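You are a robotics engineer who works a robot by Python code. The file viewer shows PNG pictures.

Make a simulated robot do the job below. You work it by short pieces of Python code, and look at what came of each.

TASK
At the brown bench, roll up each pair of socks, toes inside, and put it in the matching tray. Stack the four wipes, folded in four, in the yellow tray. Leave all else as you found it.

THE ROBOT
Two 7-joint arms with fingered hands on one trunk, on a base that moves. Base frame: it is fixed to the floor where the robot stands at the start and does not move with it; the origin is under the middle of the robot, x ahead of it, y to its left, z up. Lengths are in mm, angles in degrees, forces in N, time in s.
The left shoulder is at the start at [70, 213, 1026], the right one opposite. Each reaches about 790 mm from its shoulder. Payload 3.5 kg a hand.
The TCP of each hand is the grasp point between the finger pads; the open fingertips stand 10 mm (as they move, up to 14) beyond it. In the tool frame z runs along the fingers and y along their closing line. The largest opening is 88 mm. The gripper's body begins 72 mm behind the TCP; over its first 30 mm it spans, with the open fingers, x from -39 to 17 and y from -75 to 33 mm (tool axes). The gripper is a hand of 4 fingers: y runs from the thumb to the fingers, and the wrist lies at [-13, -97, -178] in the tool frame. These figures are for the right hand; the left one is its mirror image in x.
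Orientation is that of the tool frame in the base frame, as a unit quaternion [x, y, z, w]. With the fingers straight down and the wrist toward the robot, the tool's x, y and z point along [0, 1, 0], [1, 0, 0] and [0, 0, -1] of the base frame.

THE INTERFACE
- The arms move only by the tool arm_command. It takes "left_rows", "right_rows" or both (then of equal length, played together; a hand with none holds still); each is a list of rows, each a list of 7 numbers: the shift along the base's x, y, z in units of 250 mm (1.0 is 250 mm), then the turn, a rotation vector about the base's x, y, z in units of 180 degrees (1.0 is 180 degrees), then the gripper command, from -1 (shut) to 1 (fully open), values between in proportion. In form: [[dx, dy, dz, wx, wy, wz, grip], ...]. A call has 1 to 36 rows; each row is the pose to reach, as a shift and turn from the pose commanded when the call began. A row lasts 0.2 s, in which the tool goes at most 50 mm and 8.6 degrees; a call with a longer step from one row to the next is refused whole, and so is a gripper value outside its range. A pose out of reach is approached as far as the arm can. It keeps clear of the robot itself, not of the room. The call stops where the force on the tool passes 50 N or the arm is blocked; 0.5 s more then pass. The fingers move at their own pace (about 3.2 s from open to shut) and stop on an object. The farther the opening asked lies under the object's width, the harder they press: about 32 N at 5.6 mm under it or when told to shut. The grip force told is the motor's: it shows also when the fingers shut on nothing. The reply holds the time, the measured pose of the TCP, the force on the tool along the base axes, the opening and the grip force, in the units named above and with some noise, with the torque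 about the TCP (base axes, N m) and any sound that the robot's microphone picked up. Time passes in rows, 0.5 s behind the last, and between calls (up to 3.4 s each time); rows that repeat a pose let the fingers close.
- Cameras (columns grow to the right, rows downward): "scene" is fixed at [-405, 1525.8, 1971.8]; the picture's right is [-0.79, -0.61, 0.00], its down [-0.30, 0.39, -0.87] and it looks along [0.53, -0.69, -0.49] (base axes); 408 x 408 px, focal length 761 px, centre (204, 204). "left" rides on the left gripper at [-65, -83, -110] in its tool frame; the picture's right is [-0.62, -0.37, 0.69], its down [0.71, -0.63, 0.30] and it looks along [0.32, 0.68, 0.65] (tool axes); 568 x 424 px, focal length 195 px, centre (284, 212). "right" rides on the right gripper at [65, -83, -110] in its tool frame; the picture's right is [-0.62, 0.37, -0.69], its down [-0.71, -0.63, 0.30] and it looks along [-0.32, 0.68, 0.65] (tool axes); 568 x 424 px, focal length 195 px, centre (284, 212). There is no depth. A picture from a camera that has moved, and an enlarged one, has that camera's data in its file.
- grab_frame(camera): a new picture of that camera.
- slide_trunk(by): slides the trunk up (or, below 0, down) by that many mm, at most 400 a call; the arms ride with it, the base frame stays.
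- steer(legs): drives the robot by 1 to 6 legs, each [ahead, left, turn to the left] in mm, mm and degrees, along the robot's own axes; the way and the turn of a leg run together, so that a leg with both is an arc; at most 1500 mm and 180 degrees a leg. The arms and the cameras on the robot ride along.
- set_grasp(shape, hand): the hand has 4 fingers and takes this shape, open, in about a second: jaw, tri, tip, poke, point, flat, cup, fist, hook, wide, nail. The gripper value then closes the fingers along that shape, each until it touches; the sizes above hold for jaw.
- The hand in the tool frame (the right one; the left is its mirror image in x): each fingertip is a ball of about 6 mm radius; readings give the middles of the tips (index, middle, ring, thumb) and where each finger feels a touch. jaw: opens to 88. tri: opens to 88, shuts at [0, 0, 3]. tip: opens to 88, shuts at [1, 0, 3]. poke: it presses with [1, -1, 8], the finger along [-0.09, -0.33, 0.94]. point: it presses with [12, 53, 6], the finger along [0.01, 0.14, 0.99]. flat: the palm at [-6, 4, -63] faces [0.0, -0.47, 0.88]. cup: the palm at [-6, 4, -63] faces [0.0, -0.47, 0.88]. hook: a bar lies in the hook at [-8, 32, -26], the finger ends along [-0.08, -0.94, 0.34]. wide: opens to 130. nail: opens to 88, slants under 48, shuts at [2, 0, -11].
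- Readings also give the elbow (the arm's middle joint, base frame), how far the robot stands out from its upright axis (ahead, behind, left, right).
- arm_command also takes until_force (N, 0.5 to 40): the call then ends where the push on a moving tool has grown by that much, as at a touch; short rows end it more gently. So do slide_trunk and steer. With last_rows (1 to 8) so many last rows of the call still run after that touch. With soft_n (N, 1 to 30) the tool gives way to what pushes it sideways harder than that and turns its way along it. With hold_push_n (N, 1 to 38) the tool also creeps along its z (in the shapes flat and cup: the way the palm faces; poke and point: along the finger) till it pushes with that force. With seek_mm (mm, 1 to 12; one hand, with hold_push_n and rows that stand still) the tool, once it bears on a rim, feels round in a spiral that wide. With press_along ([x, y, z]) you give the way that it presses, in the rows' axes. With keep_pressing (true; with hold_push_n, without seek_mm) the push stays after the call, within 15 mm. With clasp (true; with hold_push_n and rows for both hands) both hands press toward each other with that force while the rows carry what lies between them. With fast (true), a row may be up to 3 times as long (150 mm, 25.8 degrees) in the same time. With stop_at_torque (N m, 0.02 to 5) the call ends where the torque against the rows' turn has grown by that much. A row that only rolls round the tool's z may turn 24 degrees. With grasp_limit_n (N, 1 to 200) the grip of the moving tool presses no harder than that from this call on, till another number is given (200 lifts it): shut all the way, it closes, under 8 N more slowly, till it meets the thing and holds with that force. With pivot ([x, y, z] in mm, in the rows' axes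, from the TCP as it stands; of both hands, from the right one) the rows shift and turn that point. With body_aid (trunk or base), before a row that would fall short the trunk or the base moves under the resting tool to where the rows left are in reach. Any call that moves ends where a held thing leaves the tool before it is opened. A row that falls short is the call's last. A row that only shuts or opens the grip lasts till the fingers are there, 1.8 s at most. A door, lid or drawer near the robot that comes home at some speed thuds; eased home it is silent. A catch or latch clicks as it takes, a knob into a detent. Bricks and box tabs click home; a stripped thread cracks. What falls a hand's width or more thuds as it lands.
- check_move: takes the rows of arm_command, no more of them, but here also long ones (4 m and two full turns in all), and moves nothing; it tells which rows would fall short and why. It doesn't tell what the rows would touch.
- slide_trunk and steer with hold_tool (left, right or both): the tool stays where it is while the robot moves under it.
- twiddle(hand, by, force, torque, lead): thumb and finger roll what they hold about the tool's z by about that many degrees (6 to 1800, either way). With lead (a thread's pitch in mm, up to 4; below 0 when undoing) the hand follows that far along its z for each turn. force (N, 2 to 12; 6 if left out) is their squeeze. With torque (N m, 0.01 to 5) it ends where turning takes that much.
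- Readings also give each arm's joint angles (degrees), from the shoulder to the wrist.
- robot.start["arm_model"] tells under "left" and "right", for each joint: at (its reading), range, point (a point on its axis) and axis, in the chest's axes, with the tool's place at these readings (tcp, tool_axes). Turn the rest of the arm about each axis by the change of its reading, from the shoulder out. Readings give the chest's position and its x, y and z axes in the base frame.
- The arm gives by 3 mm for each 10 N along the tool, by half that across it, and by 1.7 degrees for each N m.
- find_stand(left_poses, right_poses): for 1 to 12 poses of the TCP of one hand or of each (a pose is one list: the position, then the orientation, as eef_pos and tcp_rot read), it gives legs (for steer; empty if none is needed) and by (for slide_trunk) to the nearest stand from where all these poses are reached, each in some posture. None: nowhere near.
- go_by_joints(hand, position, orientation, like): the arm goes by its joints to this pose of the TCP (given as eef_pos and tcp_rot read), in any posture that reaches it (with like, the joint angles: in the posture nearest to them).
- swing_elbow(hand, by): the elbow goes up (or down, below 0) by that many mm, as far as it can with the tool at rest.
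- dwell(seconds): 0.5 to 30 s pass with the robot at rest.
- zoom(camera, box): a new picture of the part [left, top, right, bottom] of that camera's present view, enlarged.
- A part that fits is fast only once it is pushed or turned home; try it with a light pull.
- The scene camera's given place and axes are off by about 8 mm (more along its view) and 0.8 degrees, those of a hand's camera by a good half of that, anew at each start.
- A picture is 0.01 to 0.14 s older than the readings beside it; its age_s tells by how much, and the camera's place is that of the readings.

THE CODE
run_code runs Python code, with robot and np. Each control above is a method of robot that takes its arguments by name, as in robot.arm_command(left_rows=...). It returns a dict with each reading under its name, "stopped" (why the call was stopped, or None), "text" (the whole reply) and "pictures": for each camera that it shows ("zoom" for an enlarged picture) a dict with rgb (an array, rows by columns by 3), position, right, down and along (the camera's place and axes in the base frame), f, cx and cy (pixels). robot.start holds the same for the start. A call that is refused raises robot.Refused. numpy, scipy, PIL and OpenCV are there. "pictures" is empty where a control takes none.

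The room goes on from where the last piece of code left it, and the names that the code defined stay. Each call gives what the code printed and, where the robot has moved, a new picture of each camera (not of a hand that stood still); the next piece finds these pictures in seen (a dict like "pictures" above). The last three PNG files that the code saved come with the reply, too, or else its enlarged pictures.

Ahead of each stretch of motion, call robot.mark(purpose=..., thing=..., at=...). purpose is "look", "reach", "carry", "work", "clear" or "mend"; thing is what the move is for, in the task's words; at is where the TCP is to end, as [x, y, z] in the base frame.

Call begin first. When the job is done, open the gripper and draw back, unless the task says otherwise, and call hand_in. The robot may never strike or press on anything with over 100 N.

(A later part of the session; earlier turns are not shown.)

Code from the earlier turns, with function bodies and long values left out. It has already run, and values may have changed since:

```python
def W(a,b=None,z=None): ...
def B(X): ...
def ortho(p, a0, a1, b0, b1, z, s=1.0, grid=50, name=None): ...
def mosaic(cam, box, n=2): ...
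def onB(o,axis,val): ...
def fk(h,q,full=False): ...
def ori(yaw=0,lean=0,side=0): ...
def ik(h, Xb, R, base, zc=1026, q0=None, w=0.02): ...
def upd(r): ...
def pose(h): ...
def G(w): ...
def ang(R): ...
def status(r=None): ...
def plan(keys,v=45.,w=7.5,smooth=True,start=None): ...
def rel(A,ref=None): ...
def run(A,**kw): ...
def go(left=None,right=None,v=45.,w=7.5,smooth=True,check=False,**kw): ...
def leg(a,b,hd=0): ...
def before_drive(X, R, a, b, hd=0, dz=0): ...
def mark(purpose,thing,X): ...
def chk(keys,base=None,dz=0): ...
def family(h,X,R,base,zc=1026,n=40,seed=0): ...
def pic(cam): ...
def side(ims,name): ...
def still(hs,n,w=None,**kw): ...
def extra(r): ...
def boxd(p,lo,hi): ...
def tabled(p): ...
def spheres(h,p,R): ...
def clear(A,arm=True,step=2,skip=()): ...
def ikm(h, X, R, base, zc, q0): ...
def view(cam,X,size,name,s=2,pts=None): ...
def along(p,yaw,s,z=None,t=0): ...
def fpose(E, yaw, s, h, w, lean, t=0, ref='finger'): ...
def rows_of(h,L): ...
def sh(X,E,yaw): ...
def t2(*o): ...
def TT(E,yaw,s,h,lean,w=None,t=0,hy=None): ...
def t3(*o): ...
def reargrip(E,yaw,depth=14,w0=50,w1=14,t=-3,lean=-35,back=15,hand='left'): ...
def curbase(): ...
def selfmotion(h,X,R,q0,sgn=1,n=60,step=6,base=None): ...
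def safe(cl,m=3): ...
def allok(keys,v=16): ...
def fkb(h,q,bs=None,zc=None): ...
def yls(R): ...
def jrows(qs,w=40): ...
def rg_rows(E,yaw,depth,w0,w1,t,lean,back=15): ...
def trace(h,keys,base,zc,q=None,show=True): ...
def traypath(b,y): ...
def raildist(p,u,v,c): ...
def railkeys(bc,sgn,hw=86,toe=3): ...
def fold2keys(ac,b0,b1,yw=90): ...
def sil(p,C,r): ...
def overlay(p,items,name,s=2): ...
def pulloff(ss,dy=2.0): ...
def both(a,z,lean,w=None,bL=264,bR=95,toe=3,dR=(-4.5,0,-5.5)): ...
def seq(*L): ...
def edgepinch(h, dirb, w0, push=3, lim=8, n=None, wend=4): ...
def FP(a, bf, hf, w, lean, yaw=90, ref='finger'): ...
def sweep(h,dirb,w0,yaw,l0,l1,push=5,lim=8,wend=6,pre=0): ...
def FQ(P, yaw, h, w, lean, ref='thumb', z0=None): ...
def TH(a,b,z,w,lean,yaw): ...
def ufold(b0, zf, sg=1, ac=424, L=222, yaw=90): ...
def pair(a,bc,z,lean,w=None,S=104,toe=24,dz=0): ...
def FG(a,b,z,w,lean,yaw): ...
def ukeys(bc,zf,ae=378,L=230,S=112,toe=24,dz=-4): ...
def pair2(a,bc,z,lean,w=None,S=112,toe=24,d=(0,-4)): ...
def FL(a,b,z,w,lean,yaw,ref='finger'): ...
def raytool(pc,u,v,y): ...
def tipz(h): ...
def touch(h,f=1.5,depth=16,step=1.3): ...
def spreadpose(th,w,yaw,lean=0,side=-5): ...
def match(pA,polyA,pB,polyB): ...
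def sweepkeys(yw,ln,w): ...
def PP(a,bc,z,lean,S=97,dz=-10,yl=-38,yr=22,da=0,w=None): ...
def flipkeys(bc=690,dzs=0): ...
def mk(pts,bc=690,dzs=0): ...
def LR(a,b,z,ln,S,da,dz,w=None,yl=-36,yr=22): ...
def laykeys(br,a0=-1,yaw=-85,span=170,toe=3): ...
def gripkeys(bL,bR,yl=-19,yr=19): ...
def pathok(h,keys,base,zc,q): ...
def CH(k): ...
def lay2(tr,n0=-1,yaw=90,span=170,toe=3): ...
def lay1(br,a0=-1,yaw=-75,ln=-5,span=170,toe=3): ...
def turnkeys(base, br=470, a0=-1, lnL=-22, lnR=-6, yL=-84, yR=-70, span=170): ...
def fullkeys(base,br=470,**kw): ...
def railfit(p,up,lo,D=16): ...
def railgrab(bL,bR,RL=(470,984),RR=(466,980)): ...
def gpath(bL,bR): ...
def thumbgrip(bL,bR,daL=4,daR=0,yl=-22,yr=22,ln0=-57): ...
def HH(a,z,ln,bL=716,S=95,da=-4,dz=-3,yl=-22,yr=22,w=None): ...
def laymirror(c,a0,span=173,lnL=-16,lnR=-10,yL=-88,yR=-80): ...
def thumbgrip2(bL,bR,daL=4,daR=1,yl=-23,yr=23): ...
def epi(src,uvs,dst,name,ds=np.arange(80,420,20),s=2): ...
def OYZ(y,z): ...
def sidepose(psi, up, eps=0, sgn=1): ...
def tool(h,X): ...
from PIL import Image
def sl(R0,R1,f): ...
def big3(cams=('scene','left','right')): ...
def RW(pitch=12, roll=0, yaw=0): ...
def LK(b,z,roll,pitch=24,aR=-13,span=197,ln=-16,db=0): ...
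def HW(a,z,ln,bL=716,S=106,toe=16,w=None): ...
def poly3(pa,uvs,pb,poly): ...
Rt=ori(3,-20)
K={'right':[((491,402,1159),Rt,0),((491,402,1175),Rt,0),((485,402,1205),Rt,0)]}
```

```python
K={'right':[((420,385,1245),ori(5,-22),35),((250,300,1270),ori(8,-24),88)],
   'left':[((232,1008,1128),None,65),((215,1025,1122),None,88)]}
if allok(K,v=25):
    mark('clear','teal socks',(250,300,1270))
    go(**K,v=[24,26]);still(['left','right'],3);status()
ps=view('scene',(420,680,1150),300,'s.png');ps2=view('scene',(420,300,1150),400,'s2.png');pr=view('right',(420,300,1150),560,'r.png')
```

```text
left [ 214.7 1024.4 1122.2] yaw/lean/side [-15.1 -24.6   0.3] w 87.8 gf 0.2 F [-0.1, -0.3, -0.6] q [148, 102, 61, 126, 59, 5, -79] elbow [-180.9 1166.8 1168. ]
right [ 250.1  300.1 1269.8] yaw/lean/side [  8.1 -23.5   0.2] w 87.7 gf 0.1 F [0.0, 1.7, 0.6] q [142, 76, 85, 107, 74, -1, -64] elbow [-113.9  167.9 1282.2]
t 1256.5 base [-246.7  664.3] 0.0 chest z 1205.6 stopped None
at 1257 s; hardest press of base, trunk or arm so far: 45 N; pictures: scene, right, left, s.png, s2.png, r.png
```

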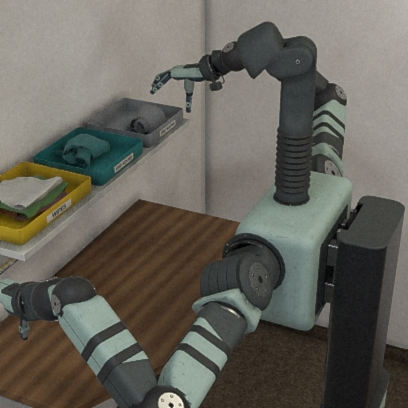

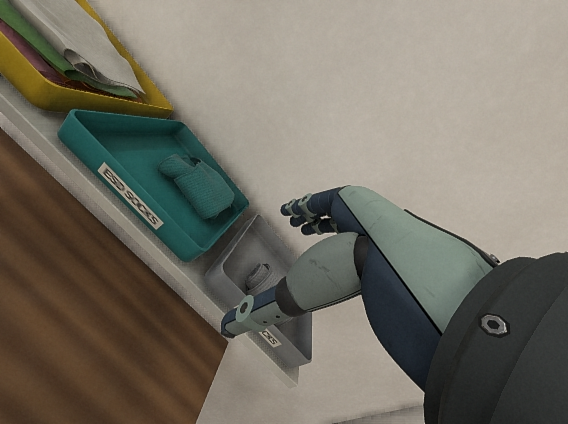

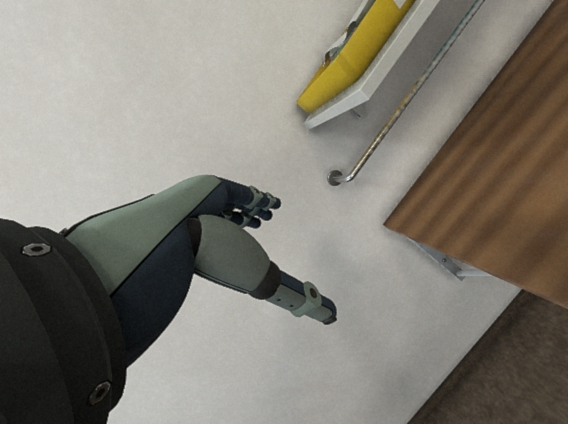

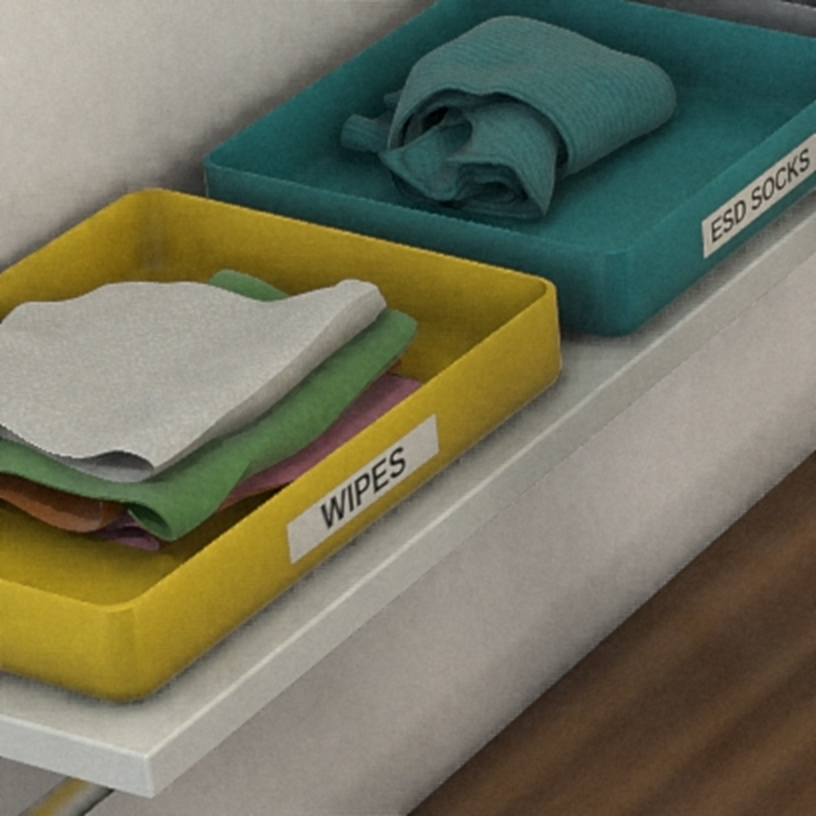

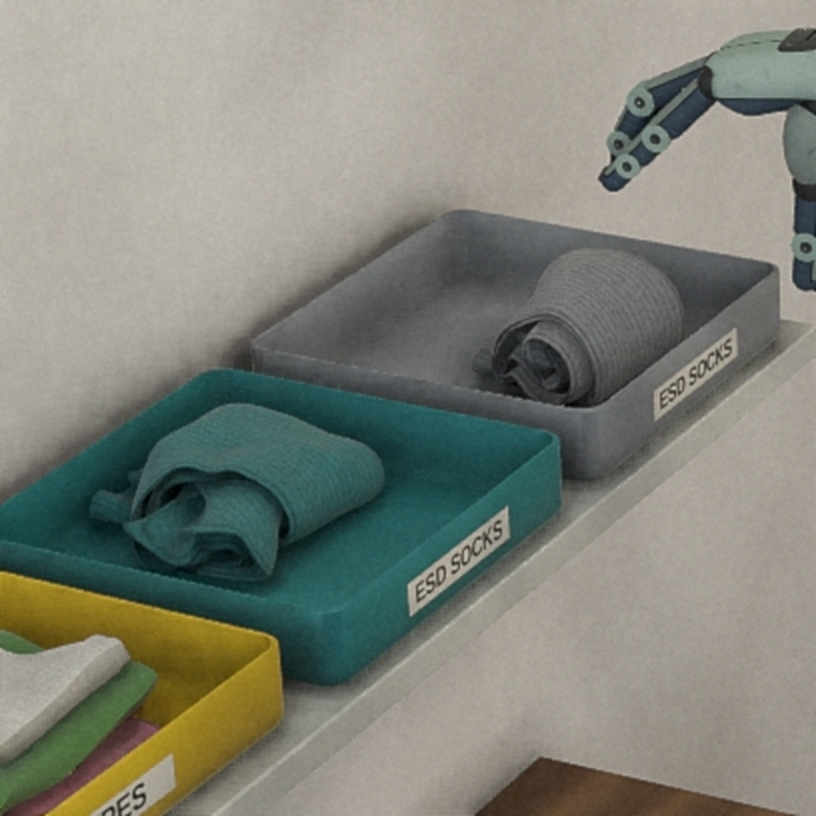

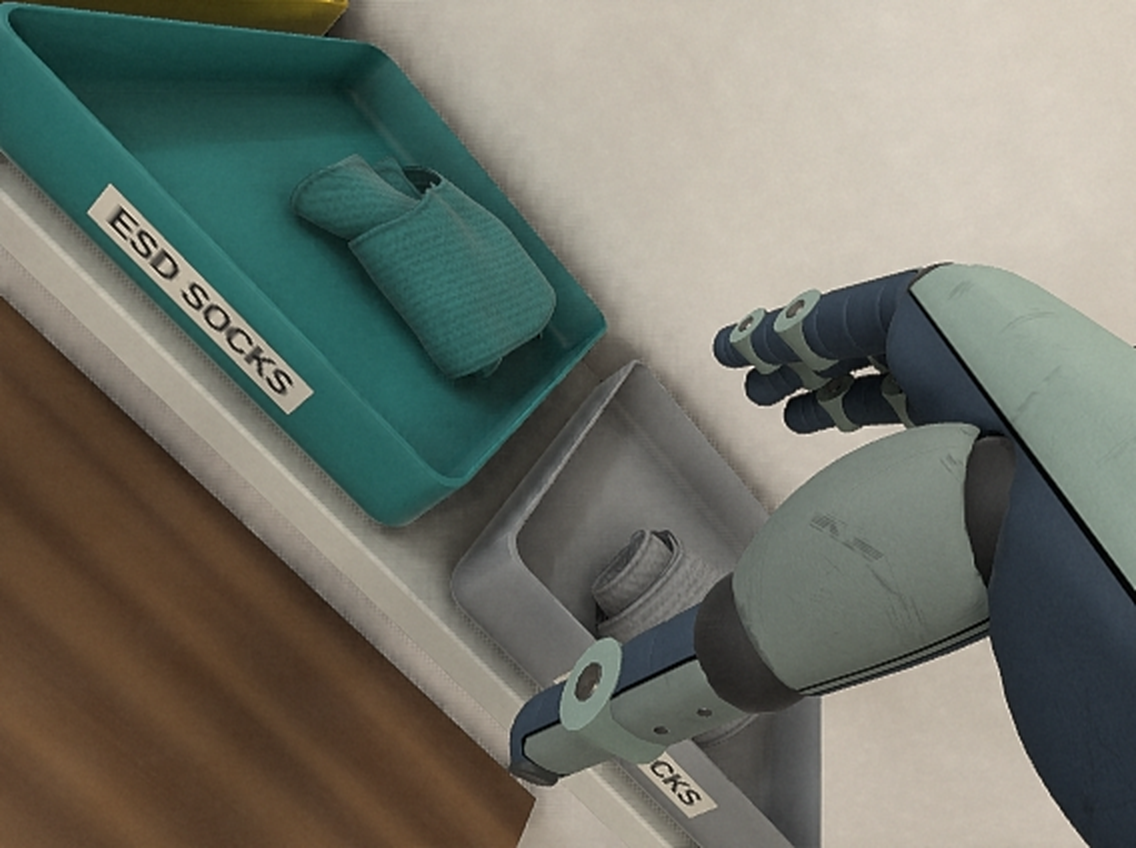

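```python
a=robot.start['pictures']['scene']['rgb'];b=robot.grab_frame(camera='scene')['pictures']['scene']['rgb']
im=np.hstack([a[70:330,0:220],b[70:330,0:220]]);Image.fromarray(im).resize((1320,780),Image.LANCZOS).save('cmp.png')
pl=view('left',(440,740,1160),200,'l.png');pr=view('right',(440,640,1160),260,'r.png')
```

```text
at 1257 s; hardest press of base, trunk or arm so far: 45 N; pictures: cmp.png, l.png, r.png
```

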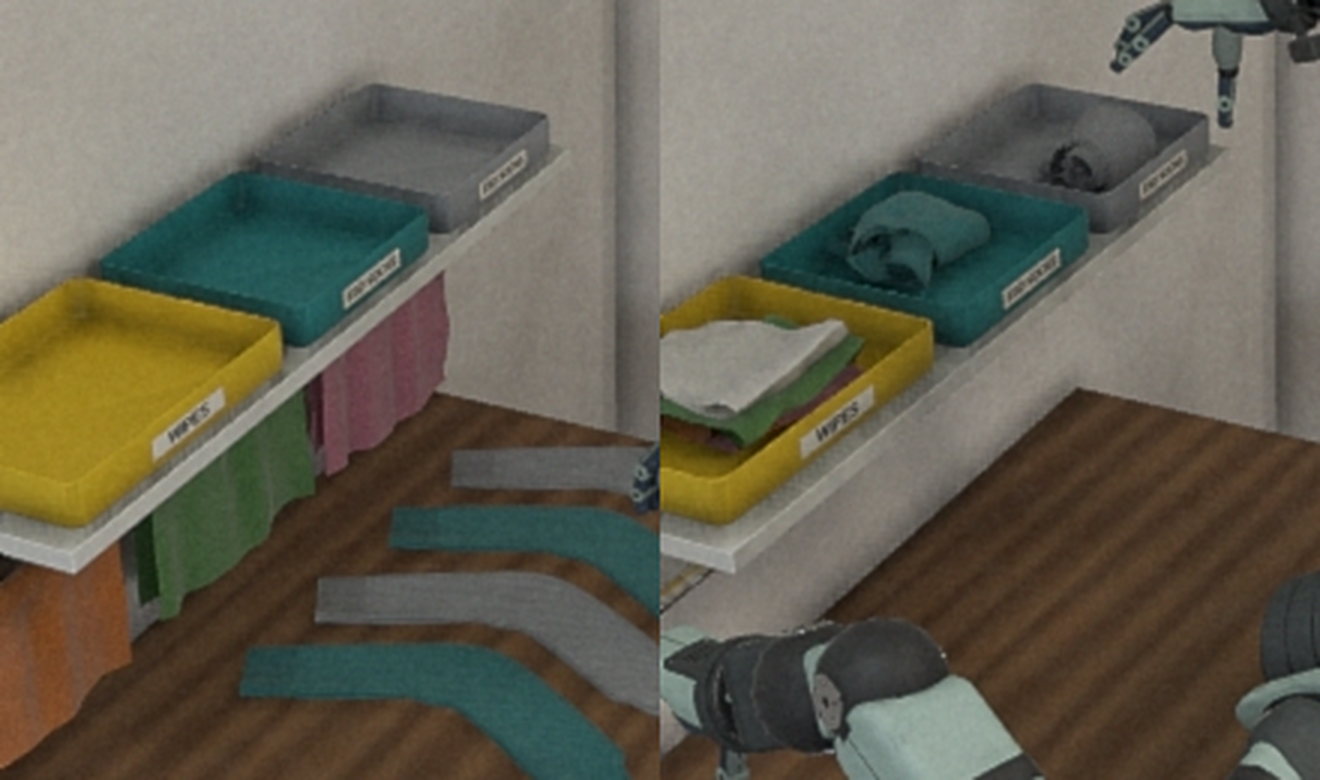

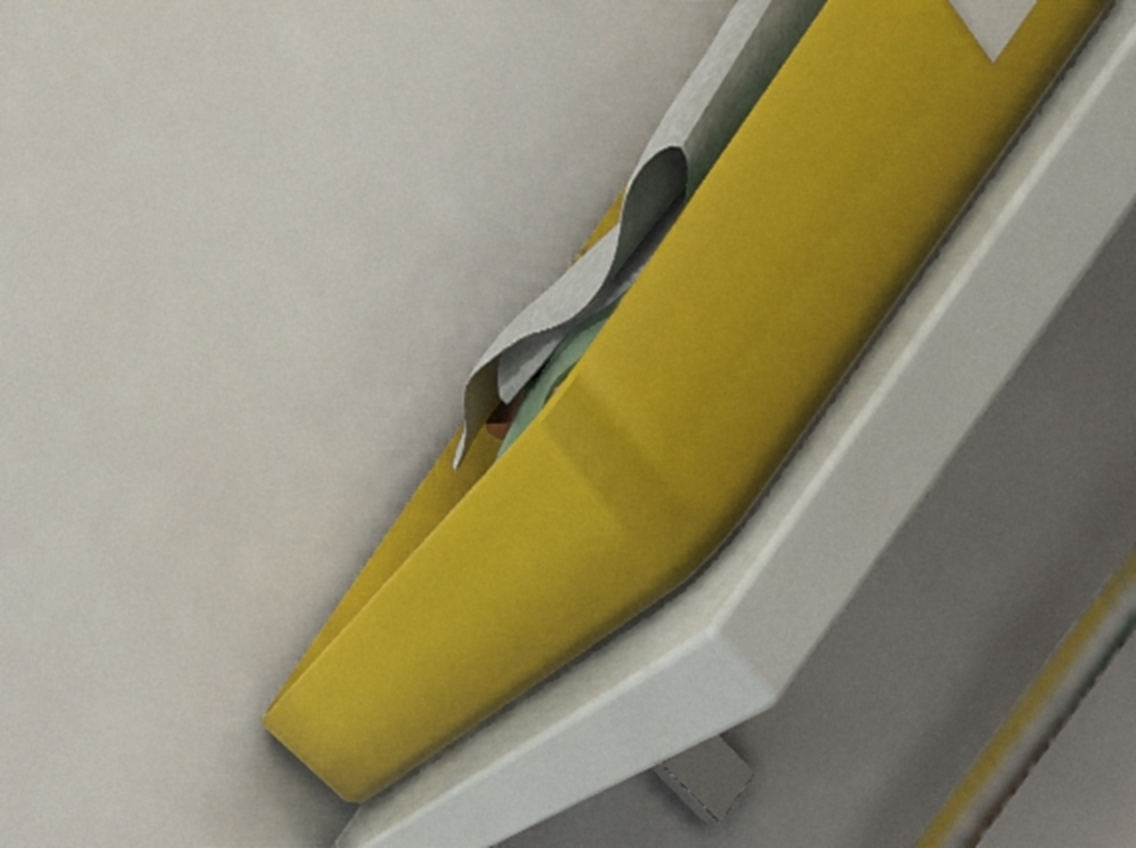

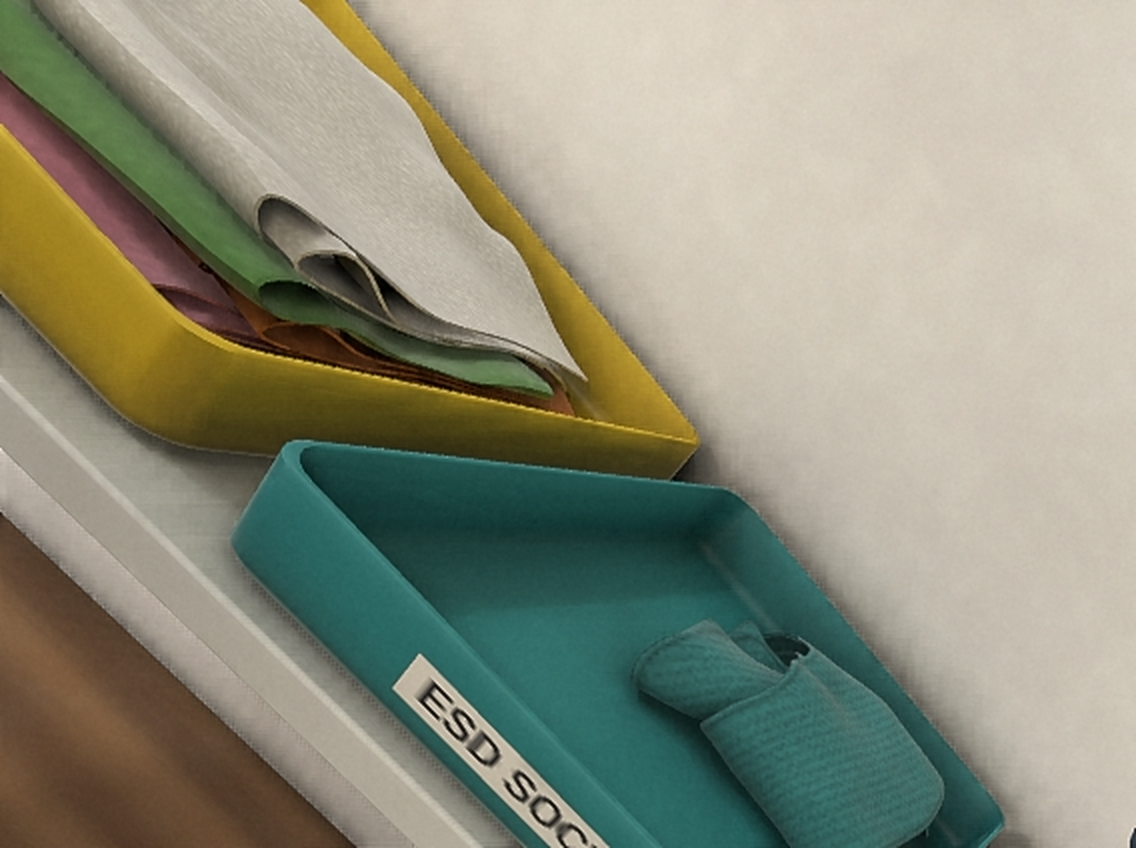

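Request:
hand_in()

```text
Handed in.
```

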